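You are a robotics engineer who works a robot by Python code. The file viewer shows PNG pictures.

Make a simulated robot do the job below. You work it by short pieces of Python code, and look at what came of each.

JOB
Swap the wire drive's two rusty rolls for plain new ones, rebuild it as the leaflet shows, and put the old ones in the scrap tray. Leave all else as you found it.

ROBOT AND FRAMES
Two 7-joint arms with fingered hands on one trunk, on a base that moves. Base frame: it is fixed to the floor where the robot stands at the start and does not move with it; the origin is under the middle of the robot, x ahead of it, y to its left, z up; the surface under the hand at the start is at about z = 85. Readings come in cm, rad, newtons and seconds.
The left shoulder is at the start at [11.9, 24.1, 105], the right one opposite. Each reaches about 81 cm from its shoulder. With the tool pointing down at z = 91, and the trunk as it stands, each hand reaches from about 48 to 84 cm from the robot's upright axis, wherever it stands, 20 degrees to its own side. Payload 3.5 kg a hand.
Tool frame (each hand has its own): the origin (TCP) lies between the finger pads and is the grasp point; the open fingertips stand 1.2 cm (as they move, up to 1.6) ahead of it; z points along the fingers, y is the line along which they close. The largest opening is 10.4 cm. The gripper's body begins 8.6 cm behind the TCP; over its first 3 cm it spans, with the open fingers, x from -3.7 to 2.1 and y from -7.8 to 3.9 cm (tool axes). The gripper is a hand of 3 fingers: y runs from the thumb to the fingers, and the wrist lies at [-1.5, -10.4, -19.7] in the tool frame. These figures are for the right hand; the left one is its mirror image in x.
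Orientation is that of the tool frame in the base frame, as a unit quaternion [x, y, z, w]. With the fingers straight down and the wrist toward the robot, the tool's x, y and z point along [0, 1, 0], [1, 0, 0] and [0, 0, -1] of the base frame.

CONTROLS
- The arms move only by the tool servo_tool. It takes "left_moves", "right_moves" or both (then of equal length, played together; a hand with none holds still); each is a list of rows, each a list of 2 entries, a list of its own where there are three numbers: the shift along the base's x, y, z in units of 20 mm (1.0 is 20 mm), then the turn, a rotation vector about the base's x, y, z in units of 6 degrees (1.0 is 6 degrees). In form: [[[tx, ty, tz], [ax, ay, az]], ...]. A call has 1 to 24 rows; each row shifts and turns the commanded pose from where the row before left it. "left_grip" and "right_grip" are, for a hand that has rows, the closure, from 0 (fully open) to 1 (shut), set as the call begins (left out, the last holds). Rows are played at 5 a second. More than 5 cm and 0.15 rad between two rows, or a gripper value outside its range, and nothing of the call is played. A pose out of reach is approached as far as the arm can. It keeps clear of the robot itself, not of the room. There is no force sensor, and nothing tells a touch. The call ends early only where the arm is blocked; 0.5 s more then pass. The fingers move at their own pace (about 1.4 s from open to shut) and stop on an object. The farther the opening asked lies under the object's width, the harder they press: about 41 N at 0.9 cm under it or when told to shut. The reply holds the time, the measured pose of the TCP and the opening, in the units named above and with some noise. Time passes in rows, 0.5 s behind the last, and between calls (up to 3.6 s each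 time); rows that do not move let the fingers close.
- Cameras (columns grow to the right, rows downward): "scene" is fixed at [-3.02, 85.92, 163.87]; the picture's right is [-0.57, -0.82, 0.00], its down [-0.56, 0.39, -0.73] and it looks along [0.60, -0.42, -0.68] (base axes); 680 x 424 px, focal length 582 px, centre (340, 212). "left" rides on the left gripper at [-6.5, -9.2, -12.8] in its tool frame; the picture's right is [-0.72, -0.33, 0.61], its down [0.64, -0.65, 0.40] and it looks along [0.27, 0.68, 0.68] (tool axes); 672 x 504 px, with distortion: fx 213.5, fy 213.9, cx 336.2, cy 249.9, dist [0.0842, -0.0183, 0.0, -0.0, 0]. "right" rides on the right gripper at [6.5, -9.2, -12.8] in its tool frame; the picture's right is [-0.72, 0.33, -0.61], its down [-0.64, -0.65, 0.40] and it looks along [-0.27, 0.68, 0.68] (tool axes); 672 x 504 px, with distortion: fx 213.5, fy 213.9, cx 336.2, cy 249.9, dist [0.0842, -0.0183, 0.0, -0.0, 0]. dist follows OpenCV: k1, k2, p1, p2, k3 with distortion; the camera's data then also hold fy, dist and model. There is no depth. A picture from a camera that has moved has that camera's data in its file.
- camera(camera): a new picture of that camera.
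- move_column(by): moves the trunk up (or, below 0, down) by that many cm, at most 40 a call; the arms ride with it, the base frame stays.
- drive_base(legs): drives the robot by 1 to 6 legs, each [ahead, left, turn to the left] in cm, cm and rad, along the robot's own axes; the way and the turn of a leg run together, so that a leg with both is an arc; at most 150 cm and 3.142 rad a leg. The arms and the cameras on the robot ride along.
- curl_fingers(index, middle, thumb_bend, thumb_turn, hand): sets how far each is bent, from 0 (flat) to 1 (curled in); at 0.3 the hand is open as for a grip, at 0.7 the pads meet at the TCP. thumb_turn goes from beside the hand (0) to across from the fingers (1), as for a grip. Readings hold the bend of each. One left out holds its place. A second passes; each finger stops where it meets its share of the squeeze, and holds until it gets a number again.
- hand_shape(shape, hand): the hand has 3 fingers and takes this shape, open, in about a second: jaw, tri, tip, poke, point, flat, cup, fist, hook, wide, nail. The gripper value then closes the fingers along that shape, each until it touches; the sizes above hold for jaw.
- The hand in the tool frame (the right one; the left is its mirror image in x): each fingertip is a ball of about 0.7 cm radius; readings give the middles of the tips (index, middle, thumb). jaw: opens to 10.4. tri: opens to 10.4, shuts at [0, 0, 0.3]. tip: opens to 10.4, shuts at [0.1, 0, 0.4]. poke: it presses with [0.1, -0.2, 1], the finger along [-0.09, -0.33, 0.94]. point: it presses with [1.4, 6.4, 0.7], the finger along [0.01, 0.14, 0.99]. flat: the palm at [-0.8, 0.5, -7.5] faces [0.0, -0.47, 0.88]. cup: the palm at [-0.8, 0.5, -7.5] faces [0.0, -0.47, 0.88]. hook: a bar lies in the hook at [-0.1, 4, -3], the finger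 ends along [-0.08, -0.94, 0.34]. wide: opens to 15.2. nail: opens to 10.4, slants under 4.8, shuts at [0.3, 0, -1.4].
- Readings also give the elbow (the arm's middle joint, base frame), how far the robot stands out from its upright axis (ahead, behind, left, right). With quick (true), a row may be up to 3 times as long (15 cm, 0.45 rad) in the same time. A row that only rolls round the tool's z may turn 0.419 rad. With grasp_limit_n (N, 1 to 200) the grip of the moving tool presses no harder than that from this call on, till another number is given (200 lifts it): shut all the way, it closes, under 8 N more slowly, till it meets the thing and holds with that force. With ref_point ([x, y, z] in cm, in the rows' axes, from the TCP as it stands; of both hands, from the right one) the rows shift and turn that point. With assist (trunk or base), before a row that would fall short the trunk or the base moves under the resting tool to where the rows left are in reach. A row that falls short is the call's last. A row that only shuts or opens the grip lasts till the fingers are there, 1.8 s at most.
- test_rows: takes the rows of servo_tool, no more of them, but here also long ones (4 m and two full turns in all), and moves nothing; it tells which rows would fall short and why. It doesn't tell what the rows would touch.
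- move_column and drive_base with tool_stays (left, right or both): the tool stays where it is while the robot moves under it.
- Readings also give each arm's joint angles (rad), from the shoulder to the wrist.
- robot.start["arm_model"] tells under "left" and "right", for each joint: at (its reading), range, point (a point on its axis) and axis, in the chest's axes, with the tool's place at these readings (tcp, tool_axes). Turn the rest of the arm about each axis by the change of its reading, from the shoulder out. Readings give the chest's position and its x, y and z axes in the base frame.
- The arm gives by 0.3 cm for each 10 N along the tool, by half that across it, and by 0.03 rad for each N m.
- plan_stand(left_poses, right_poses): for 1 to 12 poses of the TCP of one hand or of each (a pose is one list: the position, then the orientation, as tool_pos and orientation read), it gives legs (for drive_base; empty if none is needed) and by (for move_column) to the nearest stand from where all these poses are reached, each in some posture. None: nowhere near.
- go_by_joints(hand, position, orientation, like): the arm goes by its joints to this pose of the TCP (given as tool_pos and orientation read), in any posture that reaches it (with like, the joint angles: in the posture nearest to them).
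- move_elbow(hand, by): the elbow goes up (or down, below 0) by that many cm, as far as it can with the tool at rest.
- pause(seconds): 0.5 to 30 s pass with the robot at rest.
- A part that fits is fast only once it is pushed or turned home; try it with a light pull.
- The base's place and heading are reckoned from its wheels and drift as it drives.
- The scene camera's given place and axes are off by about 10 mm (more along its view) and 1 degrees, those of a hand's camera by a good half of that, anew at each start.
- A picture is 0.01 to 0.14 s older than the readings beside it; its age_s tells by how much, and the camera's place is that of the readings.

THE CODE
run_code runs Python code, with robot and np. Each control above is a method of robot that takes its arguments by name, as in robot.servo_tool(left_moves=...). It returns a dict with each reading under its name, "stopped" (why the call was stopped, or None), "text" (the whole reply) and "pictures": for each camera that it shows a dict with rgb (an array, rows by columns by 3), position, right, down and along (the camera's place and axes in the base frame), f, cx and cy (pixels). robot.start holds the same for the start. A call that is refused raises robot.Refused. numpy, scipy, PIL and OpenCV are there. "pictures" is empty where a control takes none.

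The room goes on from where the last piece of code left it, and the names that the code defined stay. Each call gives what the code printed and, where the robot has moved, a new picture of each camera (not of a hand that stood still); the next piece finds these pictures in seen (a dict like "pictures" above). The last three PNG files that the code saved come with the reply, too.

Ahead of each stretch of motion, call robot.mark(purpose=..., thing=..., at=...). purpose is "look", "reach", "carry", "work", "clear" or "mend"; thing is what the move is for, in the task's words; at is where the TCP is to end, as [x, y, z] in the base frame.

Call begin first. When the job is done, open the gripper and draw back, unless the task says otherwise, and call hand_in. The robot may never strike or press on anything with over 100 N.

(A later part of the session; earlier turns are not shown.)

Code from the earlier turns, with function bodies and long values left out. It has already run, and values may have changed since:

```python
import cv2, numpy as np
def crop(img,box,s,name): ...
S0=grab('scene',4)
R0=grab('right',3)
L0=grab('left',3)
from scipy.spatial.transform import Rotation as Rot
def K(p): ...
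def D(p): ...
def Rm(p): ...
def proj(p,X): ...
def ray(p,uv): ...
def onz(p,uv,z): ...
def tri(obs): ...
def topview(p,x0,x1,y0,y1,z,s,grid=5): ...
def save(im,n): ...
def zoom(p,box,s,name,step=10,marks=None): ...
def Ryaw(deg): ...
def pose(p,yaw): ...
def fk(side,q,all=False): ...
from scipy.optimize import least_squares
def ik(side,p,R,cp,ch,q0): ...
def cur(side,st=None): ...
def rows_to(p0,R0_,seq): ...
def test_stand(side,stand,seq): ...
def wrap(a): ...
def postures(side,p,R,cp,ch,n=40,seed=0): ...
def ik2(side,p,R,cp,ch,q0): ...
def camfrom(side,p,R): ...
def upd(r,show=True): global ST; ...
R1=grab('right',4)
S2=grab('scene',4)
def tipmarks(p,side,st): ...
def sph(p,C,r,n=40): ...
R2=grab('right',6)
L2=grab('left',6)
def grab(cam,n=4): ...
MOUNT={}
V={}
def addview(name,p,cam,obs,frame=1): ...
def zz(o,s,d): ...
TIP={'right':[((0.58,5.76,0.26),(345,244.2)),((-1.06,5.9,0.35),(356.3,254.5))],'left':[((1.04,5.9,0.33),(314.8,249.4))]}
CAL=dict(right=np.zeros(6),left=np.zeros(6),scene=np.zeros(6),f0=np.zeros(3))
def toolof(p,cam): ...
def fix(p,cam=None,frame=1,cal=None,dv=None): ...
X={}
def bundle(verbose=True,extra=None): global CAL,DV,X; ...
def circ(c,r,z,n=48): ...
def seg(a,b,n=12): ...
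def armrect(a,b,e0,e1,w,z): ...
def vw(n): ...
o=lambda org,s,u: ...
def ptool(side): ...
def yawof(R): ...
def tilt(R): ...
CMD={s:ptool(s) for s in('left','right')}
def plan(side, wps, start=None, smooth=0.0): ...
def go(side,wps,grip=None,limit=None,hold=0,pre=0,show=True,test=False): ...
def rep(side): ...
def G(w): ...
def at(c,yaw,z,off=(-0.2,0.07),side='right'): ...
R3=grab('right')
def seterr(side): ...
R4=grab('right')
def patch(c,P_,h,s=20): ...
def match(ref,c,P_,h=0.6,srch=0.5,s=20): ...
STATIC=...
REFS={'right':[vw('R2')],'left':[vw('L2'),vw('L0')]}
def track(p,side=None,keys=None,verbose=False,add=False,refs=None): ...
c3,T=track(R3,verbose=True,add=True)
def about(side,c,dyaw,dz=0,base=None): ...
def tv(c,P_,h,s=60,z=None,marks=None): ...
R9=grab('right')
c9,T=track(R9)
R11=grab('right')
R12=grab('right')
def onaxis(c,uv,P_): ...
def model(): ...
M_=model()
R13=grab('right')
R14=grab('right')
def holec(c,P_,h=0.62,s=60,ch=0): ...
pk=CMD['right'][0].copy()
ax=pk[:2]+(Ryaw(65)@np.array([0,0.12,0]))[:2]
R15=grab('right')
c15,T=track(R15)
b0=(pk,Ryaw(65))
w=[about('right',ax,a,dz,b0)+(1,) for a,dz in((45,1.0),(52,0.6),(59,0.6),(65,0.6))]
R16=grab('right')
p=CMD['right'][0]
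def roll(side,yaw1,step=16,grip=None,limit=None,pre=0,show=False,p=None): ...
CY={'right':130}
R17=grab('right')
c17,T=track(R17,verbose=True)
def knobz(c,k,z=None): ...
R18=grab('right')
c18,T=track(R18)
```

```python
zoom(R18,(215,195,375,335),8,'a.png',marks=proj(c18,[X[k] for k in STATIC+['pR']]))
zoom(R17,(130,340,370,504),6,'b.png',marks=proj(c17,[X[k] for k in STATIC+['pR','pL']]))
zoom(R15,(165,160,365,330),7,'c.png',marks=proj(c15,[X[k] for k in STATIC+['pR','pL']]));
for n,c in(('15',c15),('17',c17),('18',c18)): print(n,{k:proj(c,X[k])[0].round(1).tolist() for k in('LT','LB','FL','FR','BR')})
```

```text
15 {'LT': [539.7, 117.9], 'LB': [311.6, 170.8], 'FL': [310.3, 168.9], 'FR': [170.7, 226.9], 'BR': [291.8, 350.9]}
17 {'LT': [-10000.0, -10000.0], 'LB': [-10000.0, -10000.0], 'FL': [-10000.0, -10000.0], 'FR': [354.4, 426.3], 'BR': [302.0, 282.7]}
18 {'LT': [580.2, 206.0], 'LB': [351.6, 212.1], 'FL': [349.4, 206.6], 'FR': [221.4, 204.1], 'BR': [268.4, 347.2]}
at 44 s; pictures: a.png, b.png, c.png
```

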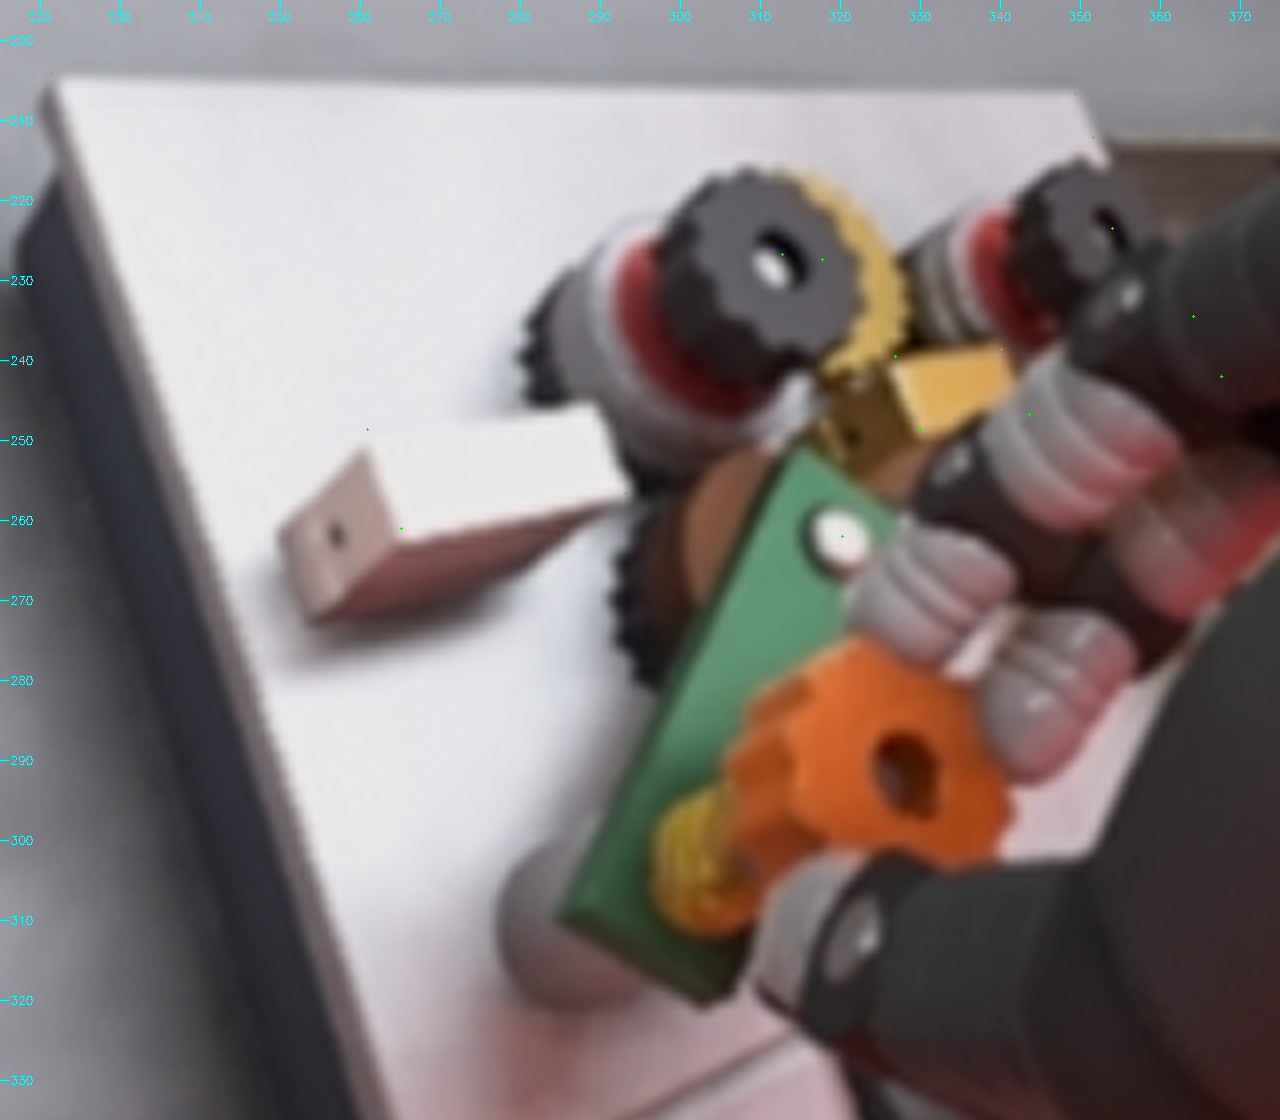

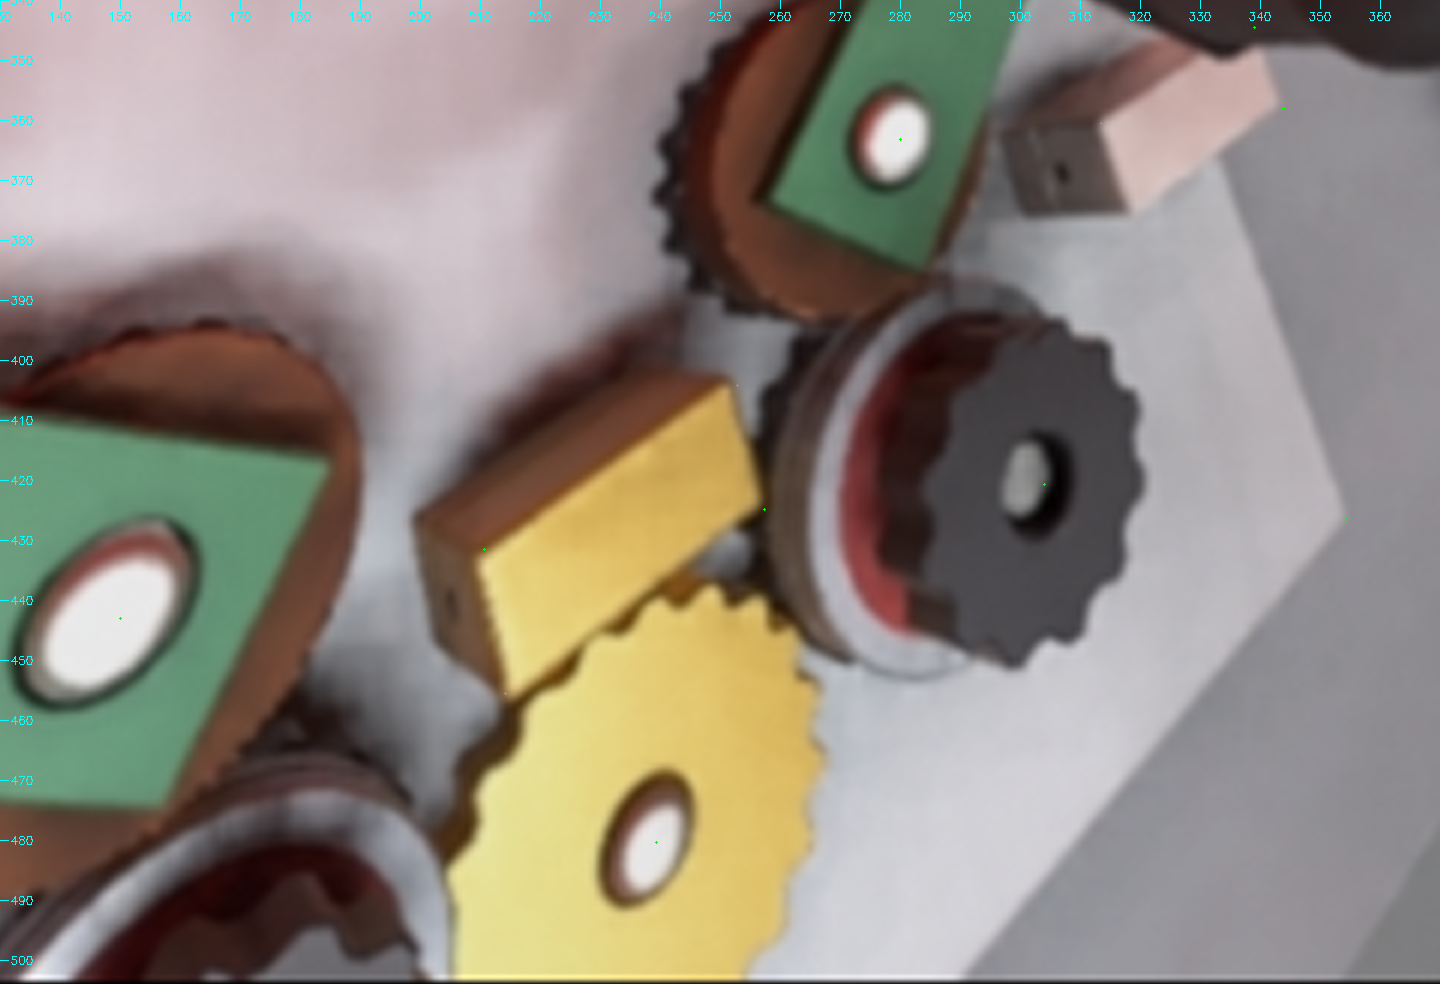

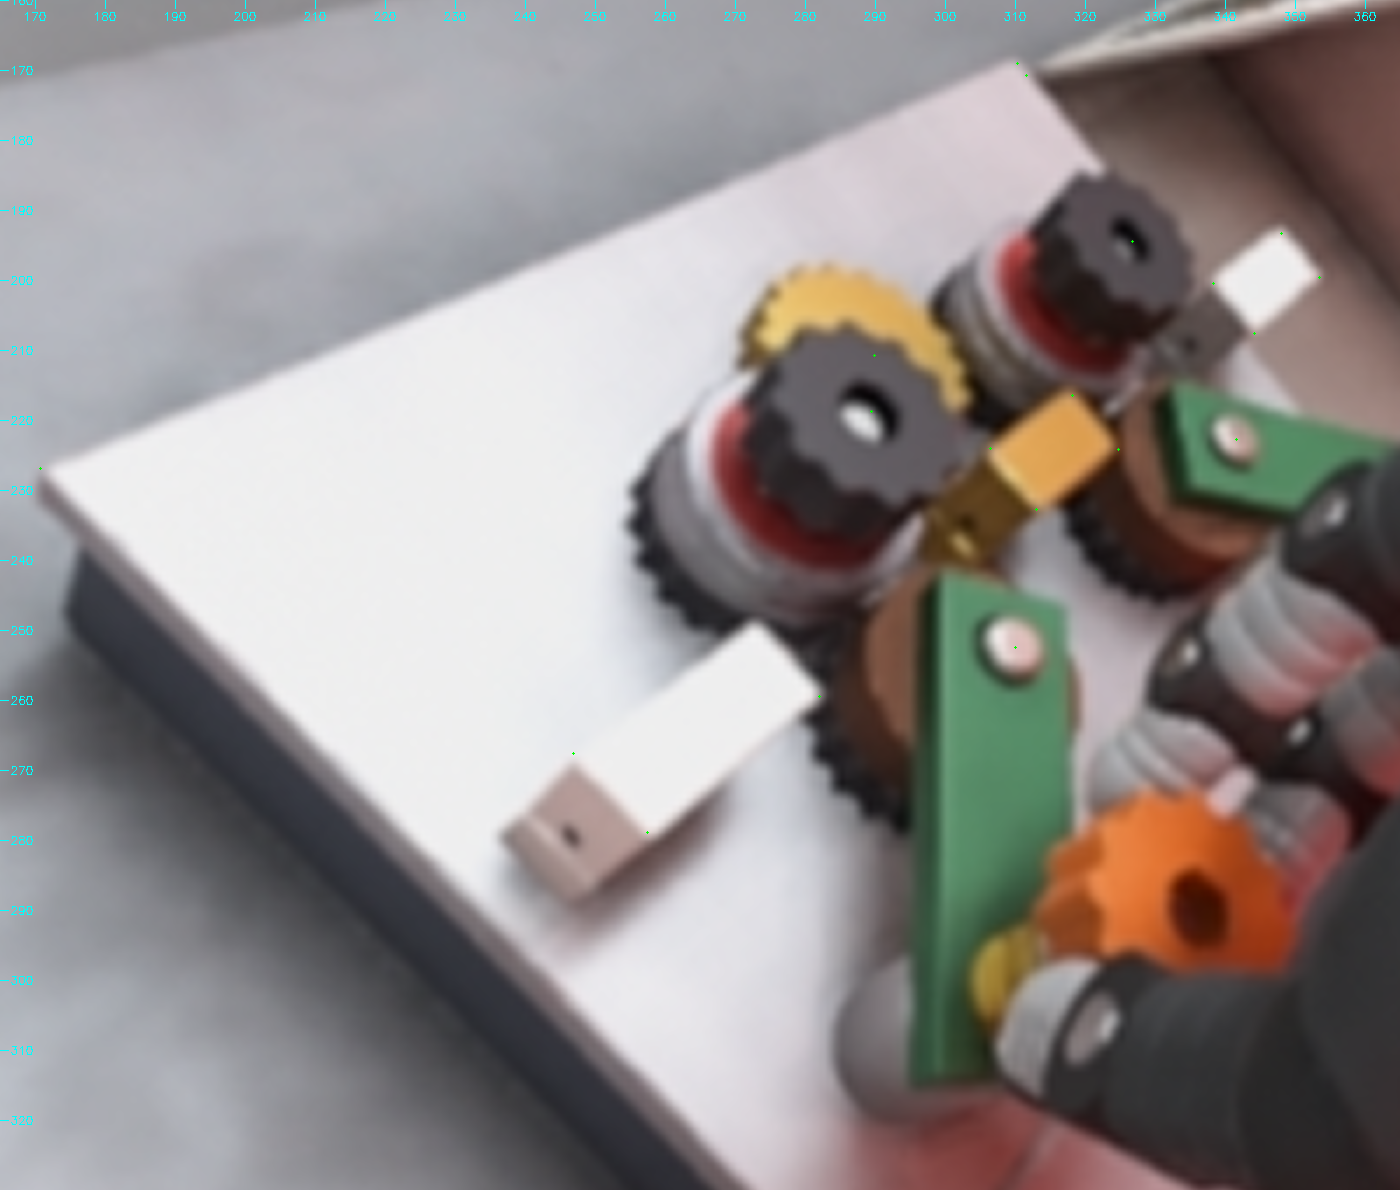

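```python
addview('R18',R18,'right',zz((215,195),8,dict(FR=(52,76),FL=(1077,92),bR=(780,260),bL=(1109,231),wRof=(366,448),wRob=(398,541),wRib=(629,491),wRif=(595,402),gRf=(891,360),gRb=(919,438),gLf=(1002,346),pR=(840,538))))
addview('R17',R17,'right',{**zz((130,340),6,dict(pR=(897,138),pL=(112,620),bR=(1038,485),g=(652,843),gLb=(478,552),gRb=(729,383),gRf=(762,506),gLf=(508,703),wRib=(1098,122),wRif=(1130,212),wRof=(1281,103),FR=(1346,517))),'BR':(302.1,282.1)})
addview('R15',R15,'right',zz((165,160),7,dict(FR=(41,472),FL=(1018,60),bR=(870,413),bL=(1128,239),pR=(1015,648),pL=(1236,438),wRof=(573,763),wRob=(647,836),wRib=(822,691),wRif=(757,621),gRf=(988,455),gLf=(1071,391),gLb=(1116,447),gRb=(1037,508),wLof=(1281,229),wLob=(1321,273),wLib=(1257,329),wLif=(1214,283))))
V['R0']['obs'].pop('wRif',None)
def autoobs(c,keys,refs,thr=0.93):
    o_={}
    for k in keys:
        ms=[m for m in(match(r_,c,X[k]) for r_ in refs) if m is not None]
        if ms:
            m=max(ms,key=lambda a:a[1])
            if m[1]>thr: o_[k]=proj(c,m[0])[0]
    return o_
keys=STATIC+['pL','pR','kL','LT']
V['R3']['obs']={**autoobs(c3,keys,[vw('R2')]),**V['R3']['obs']}
addview('R9',R9,'right',autoobs(c9,keys,[vw('R2'),c3]))
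import inspect
def bundle(verbose=True):
    global CAL,X,DV
    names=sorted({k for v in V.values() for k in v['obs'] if sum(k in w['obs'] for w in V.values())>=2})
    for k in names:
        if k not in X: X[k]=tri([(fix(v['p'],v['cam'],v['frame']),v['obs'][k]) for v in V.values() if k in v['obs']])[0]
    ck=list(CAL);hv=[n for n in V if V[n]['cam']!='scene']
    def unpack(x):
        i=0;cal={}
        for k in ck: cal[k]=x[i:i+len(CAL[k])];i+=len(CAL[k])
        dv={n:x[i+6*j:i+6*j+6] for j,n in enumerate(hv)};i+=6*len(hv)
        return cal,dv,dict(zip(names,x[i:].reshape(-1,3)))
    def f(x,rep=False):
        cal,dv,P_=unpack(x);out=[]
        for n,v in V.items():
            c=fix(v['p'],v['cam'],v['frame'],cal,dv.get(n));ks=[k for k in v['obs'] if k in P_]
            e=proj(c,[P_[k] for k in ks])-np.array([v['obs'][k] for k in ks]);out.append(e.ravel()/0.3)
            if rep: print(n,'rms %.2f'%np.sqrt((e**2).mean()),{k:ee.round(1).tolist() for k,ee in zip(ks,e) if np.abs(ee).max()>0.7},(dv[n]*[1,1,1,57,57,57]) if n in dv else '')
        for s in('right','left'):
            t,M=MOUNT[s];b=dict(R2);b['position']=t+cal[s][:3];b['right'],b['down'],b['along']=(Rot.from_rotvec(cal[s][3:]).as_matrix()@M).T
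            e=proj(b,[a for a,_ in TIP[s]])-np.array([u for _,u in TIP[s]]);out.append(e.ravel()/0.8)
            if rep: print('tips',s,e.ravel())
            out.append(cal[s]/[.4,.4,.4,.008,.008,.008])
        out.append(cal['scene']/[1.2,1.2,1.2,.017,.017,.017])
        for k in ck:
            if k[0]=='f': out.append(cal[k]/[1,1,.015])
        for n in hv: out.append(dv[n]/[.08,.08,.07,.002,.002,.002])
        for a,b in(('kL','kR'),('pL','pR'),('bL','bR'),('FL','FR'),('FL','BR'),('n1','n2'),('bl1','bl2')): out.append([(P_[a][2]-P_[b][2])/0.03])
        return np.concatenate(out)
    x0=np.concatenate([CAL[k] for k in ck]+[np.zeros(6*len(hv))]+[X[k] for k in names])
    s=least_squares(f,x0,loss='soft_l1',f_scale=2,x_scale='jac',max_nfev=25)
    CAL,DV,P_=unpack(s.x);X.update(P_)
    cov=np.linalg.pinv(s.jac.T@s.jac);sc,_,sp=unpack(np.sqrt(np.diag(cov)))
    if verbose:
        f(s.x,True)
        for k in ck: print(k,CAL[k][:3],np.degrees(CAL[k][3:]),'sd',sc[k][:3])
        print({k:X[k].round(2).tolist() for k in names})
    for s_ in('right','left'): REFS[s_]=[vw(n) for n in V if V[n]['cam']==s_ and n not in('R0','R1')]
bundle()
STATIC=['FL','FR','BR','g','bL','bR','gLb','gLf','gRb','gRf','wLib','wLif','wLob','wLof','wRib','wRif','wRob','wRof','LB','bl1','bl2']
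for n,p in(('3',R3),('9',R9),('11',R11),('12',R12),('13',R13),('14',R14),('15',R15),('16',R16),('17',R17),('18',R18)):
    c,T=track(p);print(n,knobz(c,'kR',96.65))
```

```text
S rms 0.19 {} 
R0 rms 0.26 {} [-0.04  0.02  0.04 -0.    0.04  0.05]
L0 rms 0.21 {} [-0.01 -0.03  0.05  0.02 -0.04 -0.12]
R1 rms 0.22 {'FR': [0.4, -0.8]} [0.05 0.01 0.01 0.02 0.04 0.02]
R2 rms 0.24 {'wRif': [-0.4, 1.0]} [ 0.02  0.06 -0.04  0.11 -0.09  0.05]
L2 rms 0.23 {} [-0.01 -0.01 -0.07 -0.    0.04  0.08]
R3 rms 0.35 {'wRof': [1.1, 0.1], 'wRif': [0.5, -1.2]} [ 0.02 -0.    0.04  0.01 -0.02 -0.  ]
R18 rms 0.26 {} [ 0.07 -0.04  0.04  0.01 -0.02 -0.02]
R17 rms 0.26 {'wRif': [0.4, 0.7]} [-0.03 -0.06 -0.15  0.01  0.01 -0.08]
R15 rms 0.23 {} [ 0.03 -0.03 -0.01 -0.09  0.05 -0.05]
R9 rms 0.30 {'gLf': [-0.7, -0.2]} [-0.13  0.08  0.04 -0.06 -0.08  0.03]
tips right [ 0.03  0.23  0.05 -0.07]
tips left [-0.41  0.16]
right [ 0.01  0.   -0.43] [ 0.15 -0.12  0.13] sd [0.06 0.06 0.08]
left [ 0.1  -0.42 -0.06] [-0.04  0.36  0.35] sd [0.13 0.13 0.12]
scene [-0.69  0.92  0.25] [-0.2  -0.06 -0.61] sd [0.4  0.33 0.33]
f0 [-0.16  0.06 -0.  ] [] sd [0.12 0.1  0.  ]
{'BR': [70.69, 22.5, 89.46], 'FL': [54.9, 41.99, 89.46], 'FR': [55.98, 21.66, 89.44], 'LB': [53.45, 47.29, 85.66], 'LT': [68.35, 48.09, 111.44], 'bL': [60.46, 35.67, 93.67], 'bR': [60.85, 28.54, 93.66], 'bl1': [69.17, 7.49, 86.7], 'bl2': [62.23, 7.15, 86.7], 'g': [59.41, 32.06, 90.69], 'gLb': [63.11, 33.44, 92.5], 'gLf': [61.88, 33.4, 92.53], 'gRb': [63.18, 31.04, 92.47], 'gRf': [61.99, 31.0, 92.51], 'kL': [67.28, 39.86, 96.49], 'kR': [68.1, 25.14, 96.49], 'n1': [71.99, 1.18, 86.72], 'n2': [67.44, -16.43, 86.72], 'pL': [64.21, 35.91, 92.7], 'pR': [64.62, 28.74, 92.7], 'wLib': [62.8, 38.7, 92.48], 'wLif': [61.58, 38.59, 92.46], 'wLob': [62.61, 41.74, 92.49],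 'wLof': [61.43, 41.65, 92.45], 'wRib': [63.51, 25.81, 92.49], 'wRif': [62.28, 25.75, 92.52], 'wRob': [63.68, 22.78, 92.5], 'wRof': [62.47, 22.72, 92.46]}
  track n=19 med 0.01 px | true tool [67.97 25.13 99.23] yaw 44.70 [ 0.1  -0.02] dv [ 0.02 -0.    0.04]
3 (array([68.1 , 25.15, 96.5 ]), np.float64(0.006438642593652609))
  track n=19 med 0.01 px | true tool [67.99 25.01 96.2 ] yaw 65.06 [0.11 0.07] dv [-0.13  0.08  0.03]
9 (array([68.09, 25.16, 96.56]), np.float64(0.01800241319866968))
  track n=19 med 0.09 px | true tool [67.99 24.91 96.56] yaw 65.10 [ 0.01 -0.04] dv [0.   0.05 0.01]
11 (array([68.1 , 25.15, 96.55]), np.float64(0.009716465174860876))
  track n=17 med 0.26 px | true tool [68.31 24.99 96.67] yaw 120.11 [-0.28  0.05] dv [-0.05  0.18 -0.05]
12 (array([68.16, 25.14, 96.59]), np.float64(0.05992108028636719))
  track n=19 med 0.10 px | true tool [68.03 24.99 95.7 ] yaw 64.83 [ 0.18 -0.05] dv [ 0.1   0.01 -0.01]
13 (array([68.09, 25.16, 96.61]), np.float64(0.023463427169850483))
  track n=19 med 0.11 px | true tool [67.95 24.94 95.53] yaw 64.86 [ 0.07 -0.16] dv [-0.    0.13 -0.03]
14 (array([68.1 , 25.14, 96.63]), np.float64(0.0013173993823233708))
  track n=19 med 0.01 px | true tool [68.15 24.91 96.02] yaw 104.90 [-0.37 -0.48] dv [ 0.03 -0.03 -0.01]
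15 (array([68.18, 25.11, 96.59]), np.float64(0.08436628855036404))
  track n=15 med 0.19 px | true tool [68.3  25.01 95.96] yaw 129.54 [0.09 0.04] dv [ 0.   -0.06  0.03]
16 (array([68.13, 25.14, 96.59]), np.float64(0.03126450302471053))
  track n=13 med 0.02 px | true tool [67.98 25.12 96.63] yaw -50.05 [0.11 0.07] dv [-0.03 -0.06 -0.14]
17 (array([68.14, 25.15, 96.67]), np.float64(0.040878599829607926))
  track n=19 med 0.01 px | true tool [68.37 25.19 96.77] yaw 129.79 [0.41 0.53] dv [ 0.07 -0.04  0.04]
18 (array([68.14, 25.14, 96.65]), np.float64(0.037638784295143654))
at 44 s; pictures: none, as the robot has not moved
```

```python
robot.mark(purpose='mend',thing='right orange knob',at=[68.1,25.05,95.55])
go('right',[],grip=G(4.0),hold=1,show=False)
p1=at(X['kR'],60,95.5,(0.0,0.1))+[0.03,-0.03,0]
go('right',[(p1,60,1)]);CY['right']=60
c,T=track(grab('right'));print('knob seat in tool',T[1].T@(X['kR']-T[0]))
go('right',[],grip=G(1.1),limit=32,hold=1)
pk=CMD['right'][0].copy();z0=ptool('right')[0][2]
robot.mark(purpose='work',thing='right orange knob',at=[float(a) for a in pk+[0,0,3]])
for dz in(1.7,2.1,2.5):
    go('right',[(pk+[0,0,dz],60,0.35)])
    R19=grab('right');c19,T=track(R19);defl=CMD['right'][0][2]-T[0][2];print(dz,'deflection',defl)
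    if defl<0.5 or defl>1.75: break
zoom(R19,(270,230,390,350),6,'a.png');zoom(grab('scene'),(345,100,435,190),8,'b.png');
```

```text
right t 48.0 cmd [68.08 25.02 95.5 ] 60.0 | pic [68.1  25.06 95.51] 59.85 [ 0.06 -0.12] | read [67.98 25.   95.51] 59.87 [ 0.11 -0.03] w 4.03
   tips [[0.93, 2.76, 0.42], [-0.9, 2.63, 0.41], [0.01, -2.77, 0.3]] q [2.094, 0.538, -1.559, 1.726, 1.695, -1.035, 0.169] chest [23.15, 27.95, 105.76]
  track n=18 med 0.18 px | true tool [68.03 25.07 95.61] yaw 59.83 [ 0.11 -0.13] dv [-0.07  0.01  0.1 ]
knob seat in tool [-0.03  0.1  -0.88]
right t 49.4 cmd [68.08 25.02 95.5 ] 60.0 | pic [67.96 24.8  95.1 ] 60.14 [-0.25 -0.3 ] | read [68.06 25.   95.23] 60.09 [-0.06 -0.22] w 1.91
   tips [[0.84, 1.36, 0.34], [-0.97, 1.28, 0.34], [0.04, -1.43, 0.24]] q [2.089, 0.541, -1.56, 1.73, 1.695, -1.035, 0.164] chest [23.18, 27.92, 105.75]
right t 50.9 cmd [68.08 25.02 97.2 ] 60.0 | pic [68.04 24.93 95.84] 60.19 [-0.63 -0.69] | read [68.01 25.02 95.89] 60.21 [-0.65 -0.66] w 1.58
   tips [[0.97, 1.76, 0.34], [-0.91, 1.58, 0.55], [0.17, -1.4, 0.19]] q [2.131, 0.534, -1.574, 1.719, 1.737, -1.045, 0.157] chest [23.46, 28.02, 105.42]
  track n=19 med 0.17 px | true tool [67.92 24.72 95.52] yaw 60.29 [-0.54  0.67] dv [-0.11 -0.21 -0.33]
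1.7 deflection 1.6845416701822984
right t 51.9 cmd [68.08 25.02 97.6 ] 60.0 | pic [67.87 25.14 96.9 ] 60.57 [-0.69 -0.95] | read [67.68 25.37 96.92] 60.68 [-0.68 -0.77] w 1.58
   tips [[0.84, 1.79, 0.4], [-0.94, 1.53, 0.48], [0.18, -1.19, 0.21]] q [2.147, 0.524, -1.559, 1.707, 1.758, -1.068, 0.154] chest [23.37, 28.12, 105.45]
  track n=9 med 0.33 px | true tool [67.8  24.66 96.04] yaw 61.44 [0.46 2.38] dv [-0.07 -0.48 -0.86]
2.1 deflection 1.5568272636482163
right t 52.9 cmd [68.08 25.02 98.  ] 60.0 | pic [67.74 25.13 97.28] 60.66 [-0.78 -0.98] | read [67.8  25.22 97.18] 60.68 [-0.76 -1.1 ] w 1.51
   tips [[0.96, 1.89, 0.54], [-0.97, 1.5, 0.48], [0.27, -1.18, 0.26]] q [2.149, 0.52, -1.553, 1.696, 1.763, -1.079, 0.147] chest [23.35, 28.15, 105.35]
  track n=5 med 0.90 px | true tool [67.58 24.84 97.14] yaw 60.18 [-1.14 -0.81] dv [-0.16 -0.29 -0.15]
2.5 deflection 0.8622205610407434
at 53 s; pictures: scene, right, a.png, b.png
```

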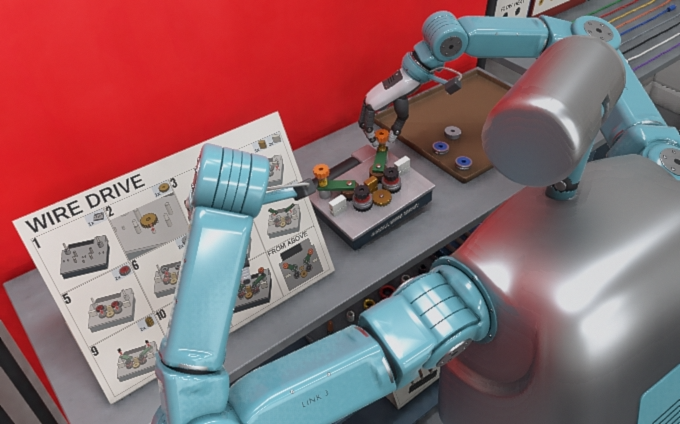

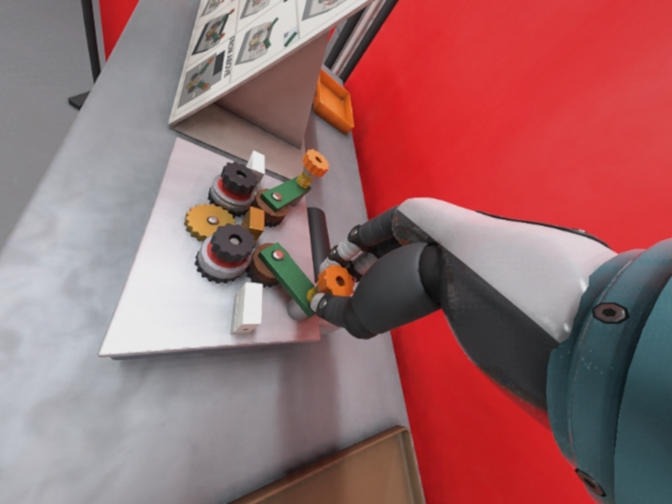

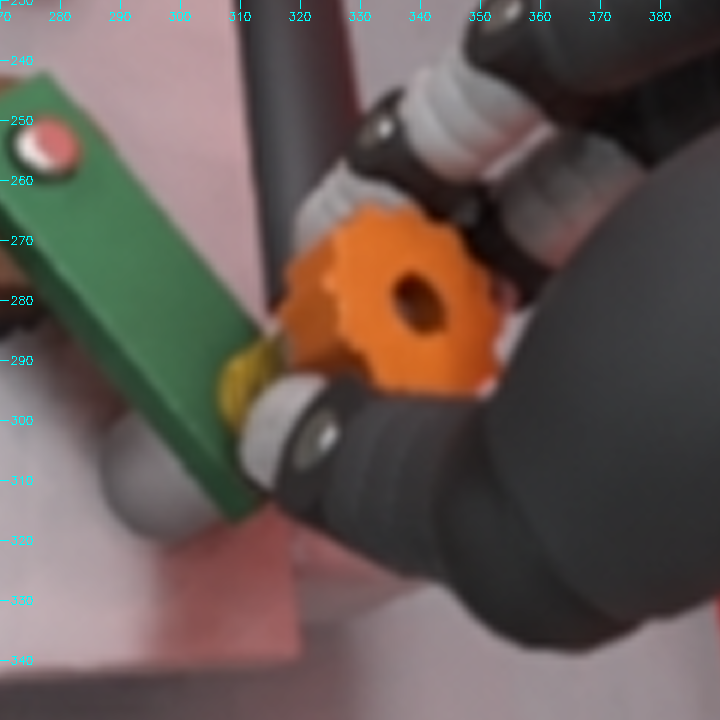

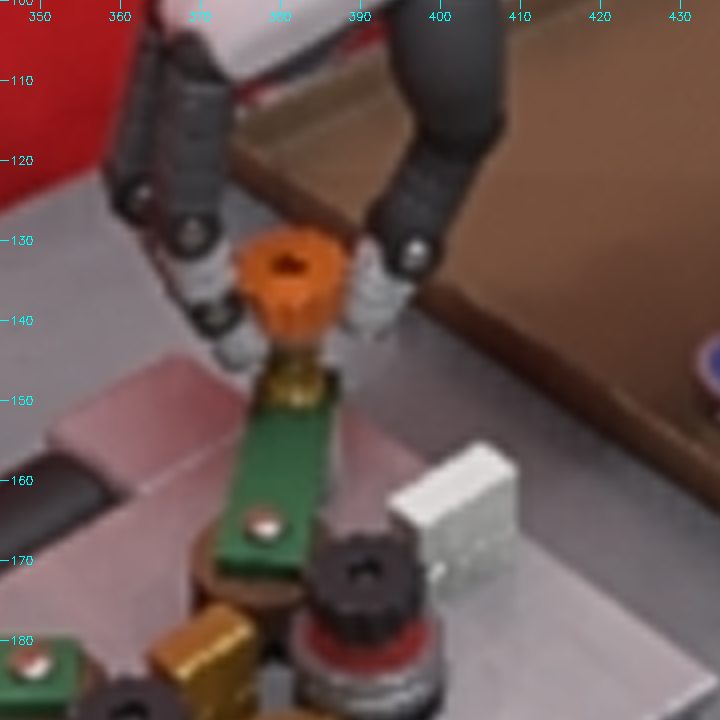

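```python
robot.mark(purpose='mend',thing='wire drive',at=[float(a) for a in pk+[0,0,0.3]])
go('right',[(pk+[0,0,0.3],60,0.25)])
go('right',[],grip=G(4.0),hold=1)
R20=grab('right');c20,T=track(R20,verbose=True);S20=grab('scene',6)
print(knobz(c20,'kR',96.65))
cs=fix(S20);cs0=fix(S2)
for k in('FL','FR','g','bL','bR','pL','pR','kL','wLof','wRob'):
    m=match(cs0,cs,X[k],h=0.9,srch=0.9);print(k,None if m is None else (m[0]-X[k],round(float(m[1]),2)))
zoom(R20,(270,230,390,350),6,'a.png');zoom(S20,(300,110,480,255),7,'b.png');
```

```text
right t 55.2 cmd [68.08 25.02 95.8 ] 60.0 | pic [68.22 24.86 95.79] 59.86 [-0.27 -0.38] | read [68.28 24.94 95.82] 59.87 [-0.31 -0.27] w 1.51
   tips [[0.96, 1.61, 0.36], [-0.84, 1.44, 0.44], [0.25, -1.32, 0.31]] q [2.121, 0.538, -1.564, 1.719, 1.721, -1.047, 0.164] chest [23.44, 27.96, 105.54]
right t 56.7 cmd [68.08 25.02 95.8 ] 60.0 | pic [68.02 24.93 95.97] 59.88 [ 0.14 -0.02] | read [68.06 25.09 95.92] 60.09 [0.03 0.11] w 4.07
   tips [[0.89, 2.67, 0.4], [-0.87, 2.65, 0.33], [0.05, -2.88, 0.27]] q [2.115, 0.538, -1.559, 1.723, 1.714, -1.038, 0.166] chest [23.17, 28.11, 105.44]
  track n=18 med 0.27 px | true tool [67.73 25.24 96.01] yaw 59.50 [ 0.26 -0.04] dv [-0.28  0.31  0.04]
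{'FL': (0.97, [-0.5, -0.2]), 'FR': (1.0, [-0.0, -0.0]), 'g': (0.99, [-0.1, -0.1]), 'bL': (0.99, [0.1, 0.1]), 'bR': (0.99, [0.1, 0.0]), 'gLb': (0.99, [-0.3, -0.2]), 'gLf': (0.98, [-0.0, 0.0]), 'gRb': (0.99, [0.3, -0.0]), 'gRf': (0.99, [0.2, 0.0]), 'wLib': (0.97, [-0.4, 0.3]), 'wLif': (0.98, [0.3, -0.1]), 'wLob': (1.0, [-0.0, -0.0]), 'wLof': (1.0, [-0.1, -0.2]), 'wRib': (0.98, [0.0, 0.4]), 'wRif': (0.97, [0.4, 0.7]), 'wRob': (0.98, [-0.0, -0.1]), 'wRof': (0.98, [-0.3, -0.2]), 'LB': (0.99, [0.4, 1.7])}
(array([68.1 , 25.14, 96.69]), np.float64(0.003955318800596224))
Traceback (most recent call last):
  File "code40", line 7, in <module>
    cs=fix(S20);cs0=fix(S2)
                    ~~~^^^^
  File "code18", line 27, in fix
    cal=cal or CAL;cam=cam or p['cam'];c=cal[cam];q=dict(p)
                              ~^^^^^^^
KeyError: 'cam'
at 57 s; pictures: scene, right
```

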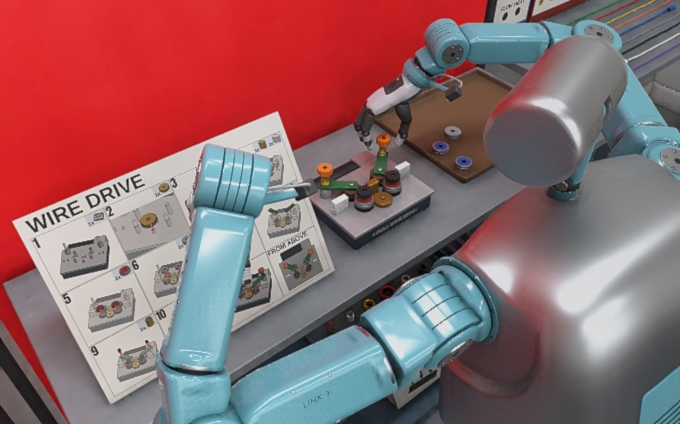

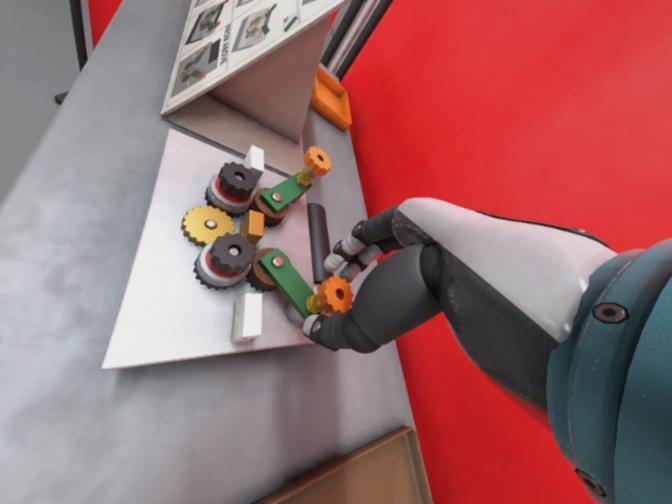

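```python
for p,n in((S0,'scene'),(S2,'scene'),(R0,'right'),(R1,'right'),(R2,'right'),(L0,'left'),(L2,'left')): p['cam']=n
cs=fix(S20);cs0=fix(S2)
for k in('FL','FR','g','bL','bR','pL','pR','kL','kR','wLof','wRob'):
    m=match(cs0,cs,X[k],h=0.9,srch=0.9);print(k,None if m is None else (m[0]-X[k],round(float(m[1]),2)))
c9,_=track(R9);c13,_=track(R13);c17,_=track(R17);c4,_=track(R4)
save(np.hstack([tv(c,X['kR'],2.0,90,z=96.55) for c in(c9,c13,c17,c20)]),'a.png')
save(np.hstack([zoom(S2,(365,125,405,165),18,None),zoom(S20,(365,125,405,165),18,None)]),'b.png')
save(np.hstack([zoom(R9,(295,265,355,325),12,None),zoom(R20,(295,265,355,325),12,None)]),'c.png')
```

```text
FL (array([ 0.16, -0.27,  0.  ]), 1.0)
FR (array([ 0.35, -0.27,  0.  ]), 0.99)
g (array([ 0.31, -0.27,  0.  ]), 0.92)
bL (array([ 0.23, -0.2 ,  0.  ]), 0.95)
bR (array([ 0.28, -0.21,  0.  ]), 0.94)
pL (array([ 0.21, -0.2 ,  0.  ]), 0.98)
pR (array([ 0.23, -0.22,  0.  ]), 0.98)
kL (array([ 0.16, -0.18,  0.  ]), 0.98)
kR (array([ 0.48, -0.37,  0.  ]), 0.72)
wLof (array([ 0.16, -0.19,  0.  ]), 0.98)
wRob (array([ 0.32, -0.22,  0.  ]), 1.0)
  track n=19 med 0.01 px | true tool [67.99 25.01 96.2 ] yaw 65.06 [0.11 0.07] dv [-0.13  0.08  0.03]
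  track n=19 med 0.10 px | true tool [68.03 24.99 95.7 ] yaw 64.83 [ 0.18 -0.05] dv [ 0.1   0.01 -0.01]
  track n=13 med 0.02 px | true tool [67.98 25.12 96.63] yaw -50.05 [0.11 0.07] dv [-0.03 -0.06 -0.14]
  track n=19 med 0.19 px | true tool [67.8  25.28 96.49] yaw 44.73 [ 0.2  -0.06] dv [ 0.12 -0.12  0.02]
at 57 s; pictures: a.png, b.png, c.png
```

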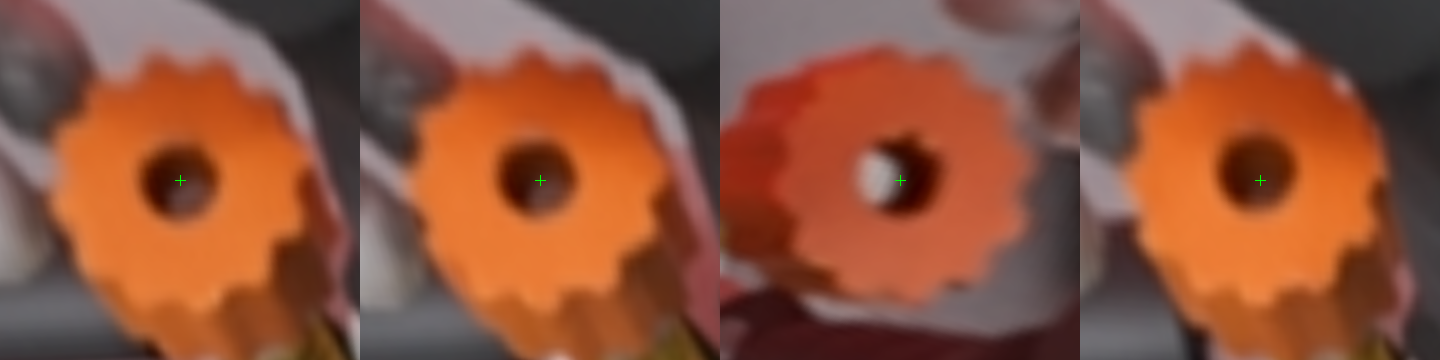

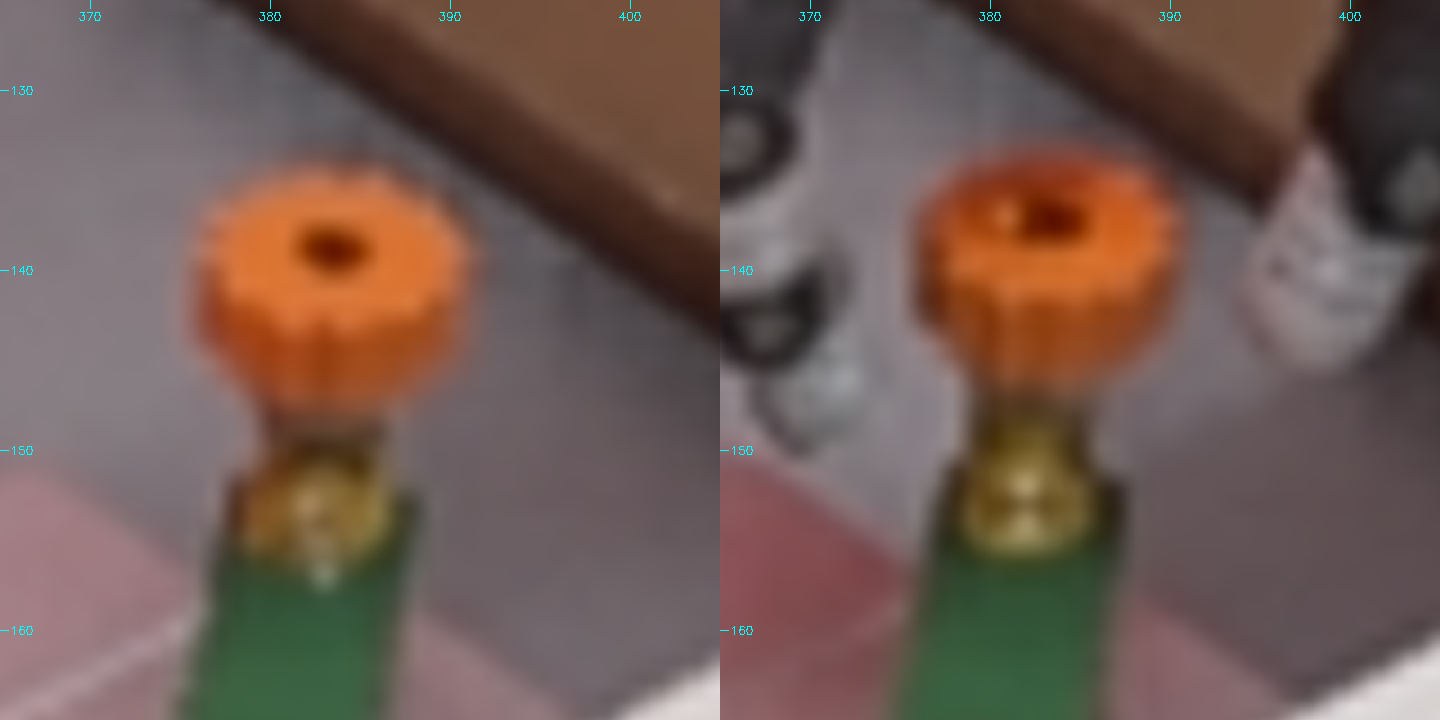

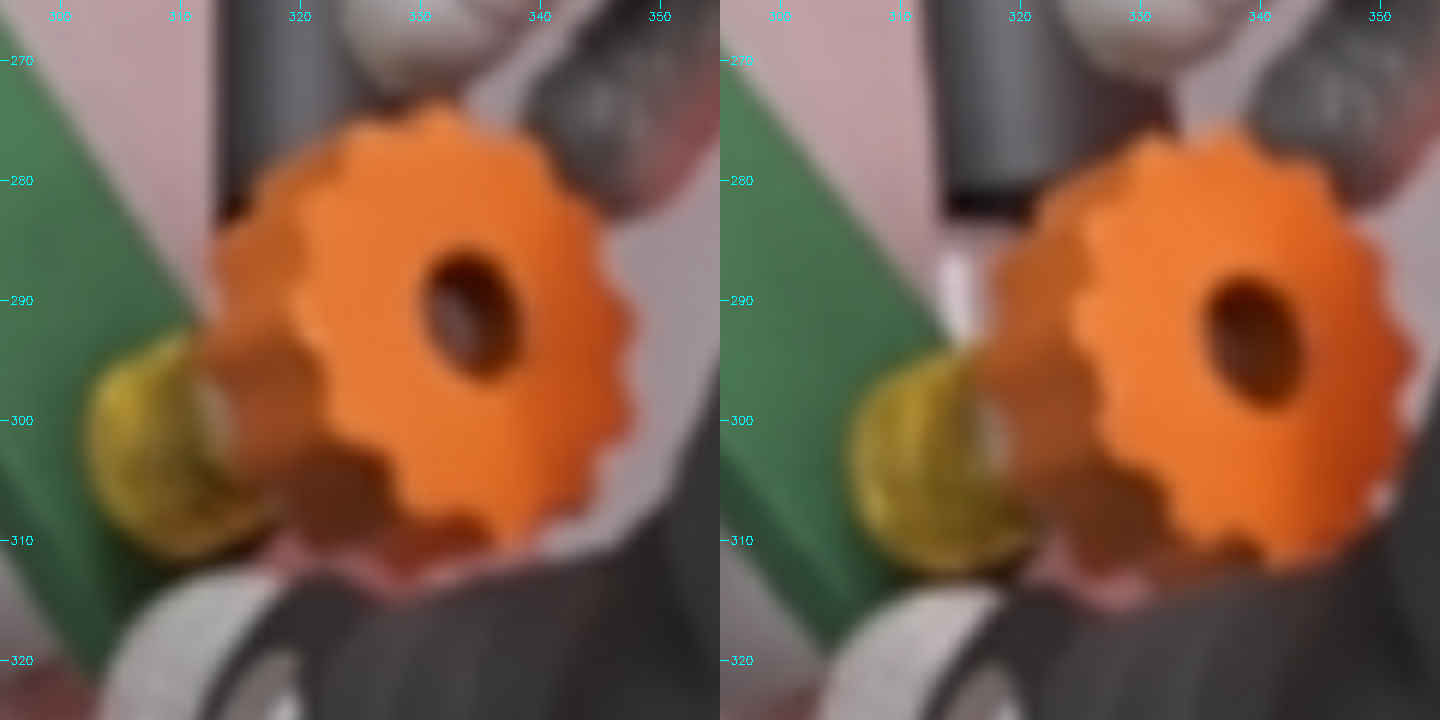

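```python
WORLD=['LB','LT','bl1','bl2','n1','n2']
STATIC=[k for k in STATIC if k not in WORLD]
def shiftmodel(o_,t,deg):
    Rz=Rot.from_euler('z',deg,degrees=True).as_matrix();o_=np.array(o_,float);t=np.array(t,float)
    for k in X:
        if k not in WORLD: X[k]=Rz@(X[k]-o_)+o_+t
    for s in REFS:
        for i,c in enumerate(REFS[s]):
            c=dict(c);c['position']=Rz@(c['position']-o_)+o_+t
            for a in('right','down','along'): c[a]=Rz@c[a]
            REFS[s][i]=c
REFS['scene']=[fix(S2)]
shiftmodel(X['kR'],(0.28,-0.22,0),0.45)
c20,T=track(R20,add=True);print(knobz(c20,'kR',96.65),X['kR'])
ERRR=T[0]-CMD['right'][0];print(ERRR)
robot.mark(purpose='work',thing='right orange knob',at=[float(X['kR'][0]),float(X['kR'][1]),96.55])
pc=np.array([X['kR'][0],X['kR'][1],96.5])
go('right',[(pc,52,1)],show=False);CY['right']=52
roll('right',-60,step=18)
go('right',[],grip=G(1.6),limit=14,hold=1,show=False)
roll('right',120,step=16,show=True)
go('right',[],grip=G(4.0),hold=1,show=False)
roll('right',60,step=18,show=True)
R21=grab('right');c21,T=track(R21);print(knobz(c21,'kR',96.75))
save(np.hstack([tv(c,X['kR'],2.0,120,z=96.55) for c in(c20,c21)]),'a.png')
save(np.hstack([zoom(R20,(295,265,355,325),12,None),zoom(R21,(295,265,355,325),12,None)]),'c.png')
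```

```text
track n=17 med 0.16 px | true tool [68.03 25.02 95.98] yaw 59.99 [0.09 0.03] dv [0.01 0.09 0.01]
(array([68.39, 24.91, 96.67]), np.float64(0.010661328679530447)) [68.38 24.92 96.49]
[-0.05 -0.01  0.18]
right t 63.8 cmd [68.38 24.92 96.5 ] 120.0 | pic [68.47 24.91 96.66] 119.98 [0.13 0.46] | read [68.46 24.88 96.71] 119.91 [0.13 0.39] w 2.03
   tips [[0.84, 1.57, 0.45], [-0.86, 1.75, 0.28], [0.2, -1.83, 0.32]] q [1.965, 0.253, -1.36, 1.072, 2.171, -1.604, -1.182] chest [23.16, 27.94, 105.58]
right t 66.6 cmd [68.38 24.92 96.5 ] 60.0 | pic [68.38 25.1  96.66] 59.76 [ 0.3  -0.04] | read [68.22 25.07 96.63] 59.62 [0.25 0.05] w 4.09
   tips [[0.89, 2.72, 0.39], [-0.93, 2.64, 0.39], [-0.05, -2.87, 0.34]] q [2.138, 0.532, -1.587, 1.703, 1.74, -1.023, 0.152] chest [23.08, 28.02, 105.72]
  track n=18 med 0.09 px | true tool [68.33 24.99 96.67] yaw 59.76 [0.35 0.15] dv [-0.05 -0.11  0.  ]
(array([68.38, 24.93, 96.68]), np.float64(0.009489940352125116))
at 67 s; pictures: scene, right, a.png, c.png
```

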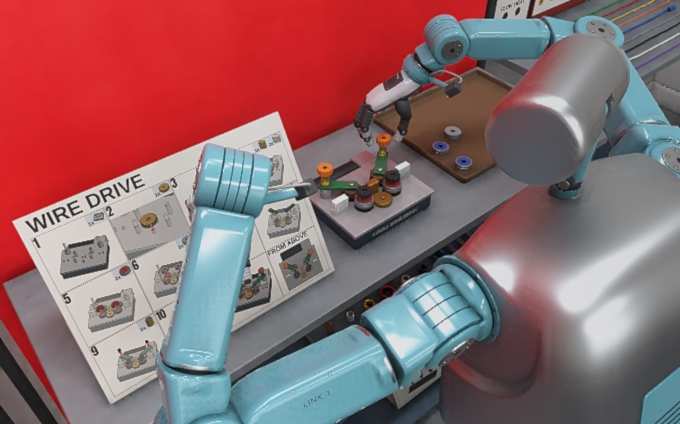

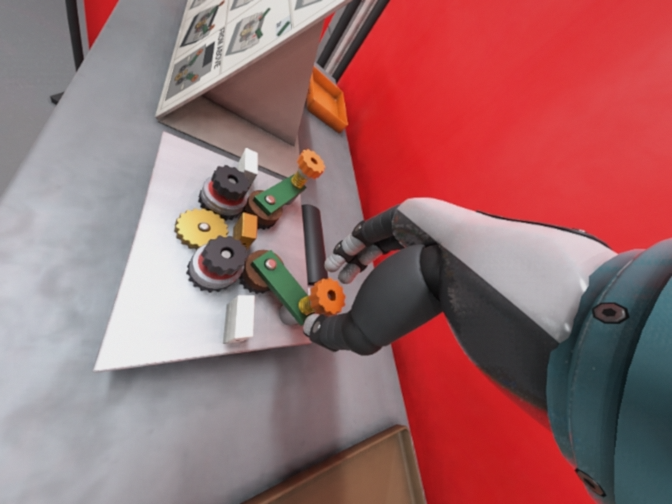

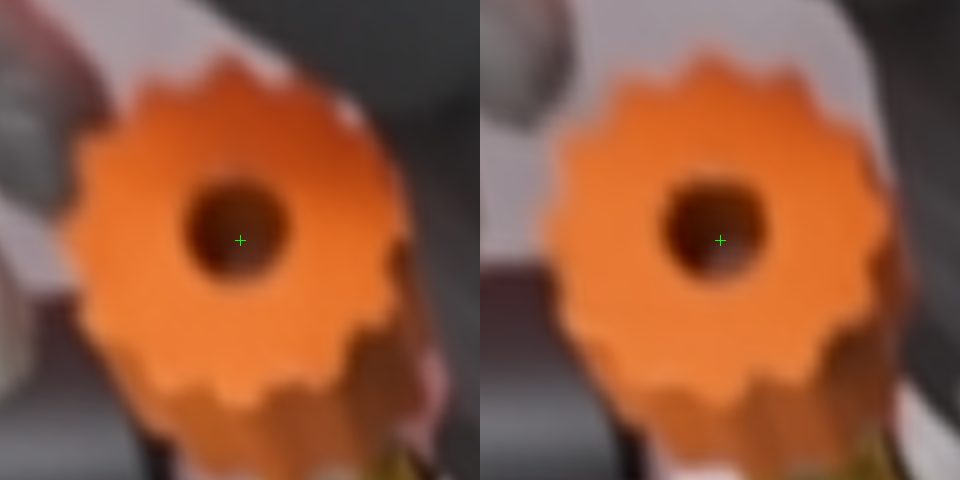

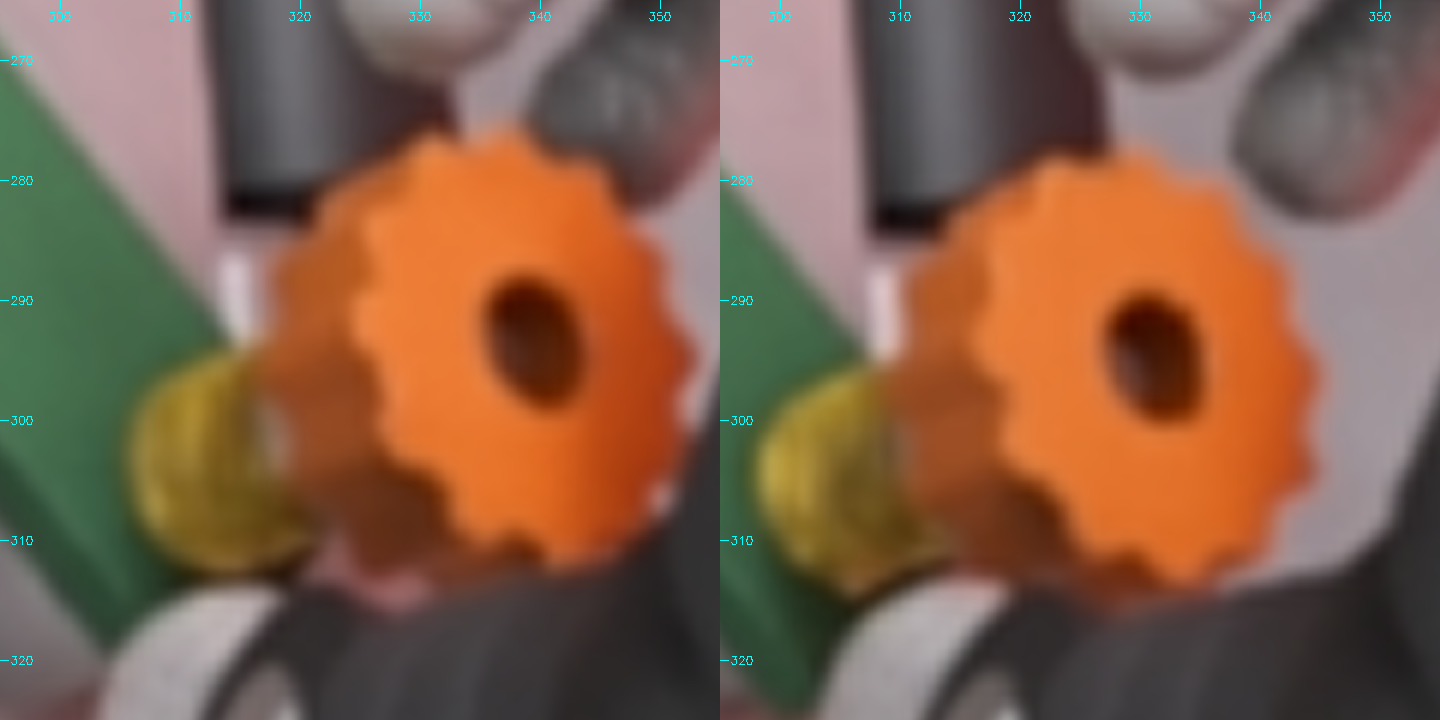

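```python
roll('right',-45,step=18)
go('right',[],grip=G(1.3),limit=25,hold=1,show=True)
Ra=grab('right')
roll('right',60,step=12,show=True)
Rb=grab('right');cb,T=track(Rb);print(knobz(cb,'kR',96.75))
save(np.hstack([zoom(Ra,(295,255,365,325),10,None),zoom(Rb,(295,255,365,325),10,None)]),'a.png')
save(np.hstack([tv(c,X['kR'],2.0,120,z=96.7) for c in(c21,cb)]),'b.png')
```

```text
right t 69.9 cmd [68.38 24.92 96.5 ] -45.0 | pic [68.31 25.   96.62] -44.76 [0.14 0.12] | read [68.35 25.04 96.57] -44.82 [0.11 0.04] w 2.0
   tips [[0.92, 1.7, 0.39], [-0.98, 1.48, 0.31], [-0.02, -1.7, 0.17]] q [2.379, 0.054, -1.833, 1.532, 1.571, -1.744, 2.135] chest [23.1, 28.02, 105.69]
right t 72.4 cmd [68.38 24.92 96.5 ] 60.0 | pic [68.49 24.87 96.66] 60.00 [0.36 0.44] | read [68.47 24.92 96.67] 59.98 [0.37 0.49] w 1.85
   tips [[0.86, 1.61, 0.34], [-1.05, 1.4, 0.26], [0.06, -1.83, 0.23]] q [2.133, 0.539, -1.581, 1.703, 1.742, -1.021, 0.14] chest [23.09, 27.97, 105.69]
  track n=18 med 0.10 px | true tool [68.43 24.81 96.64] yaw 59.98 [0.44 0.54] dv [-0.06 -0.07 -0.03]
(array([68.38, 24.93, 96.73]), np.float64(0.007547423074723783))
at 72 s; pictures: scene, right, a.png, b.png
```

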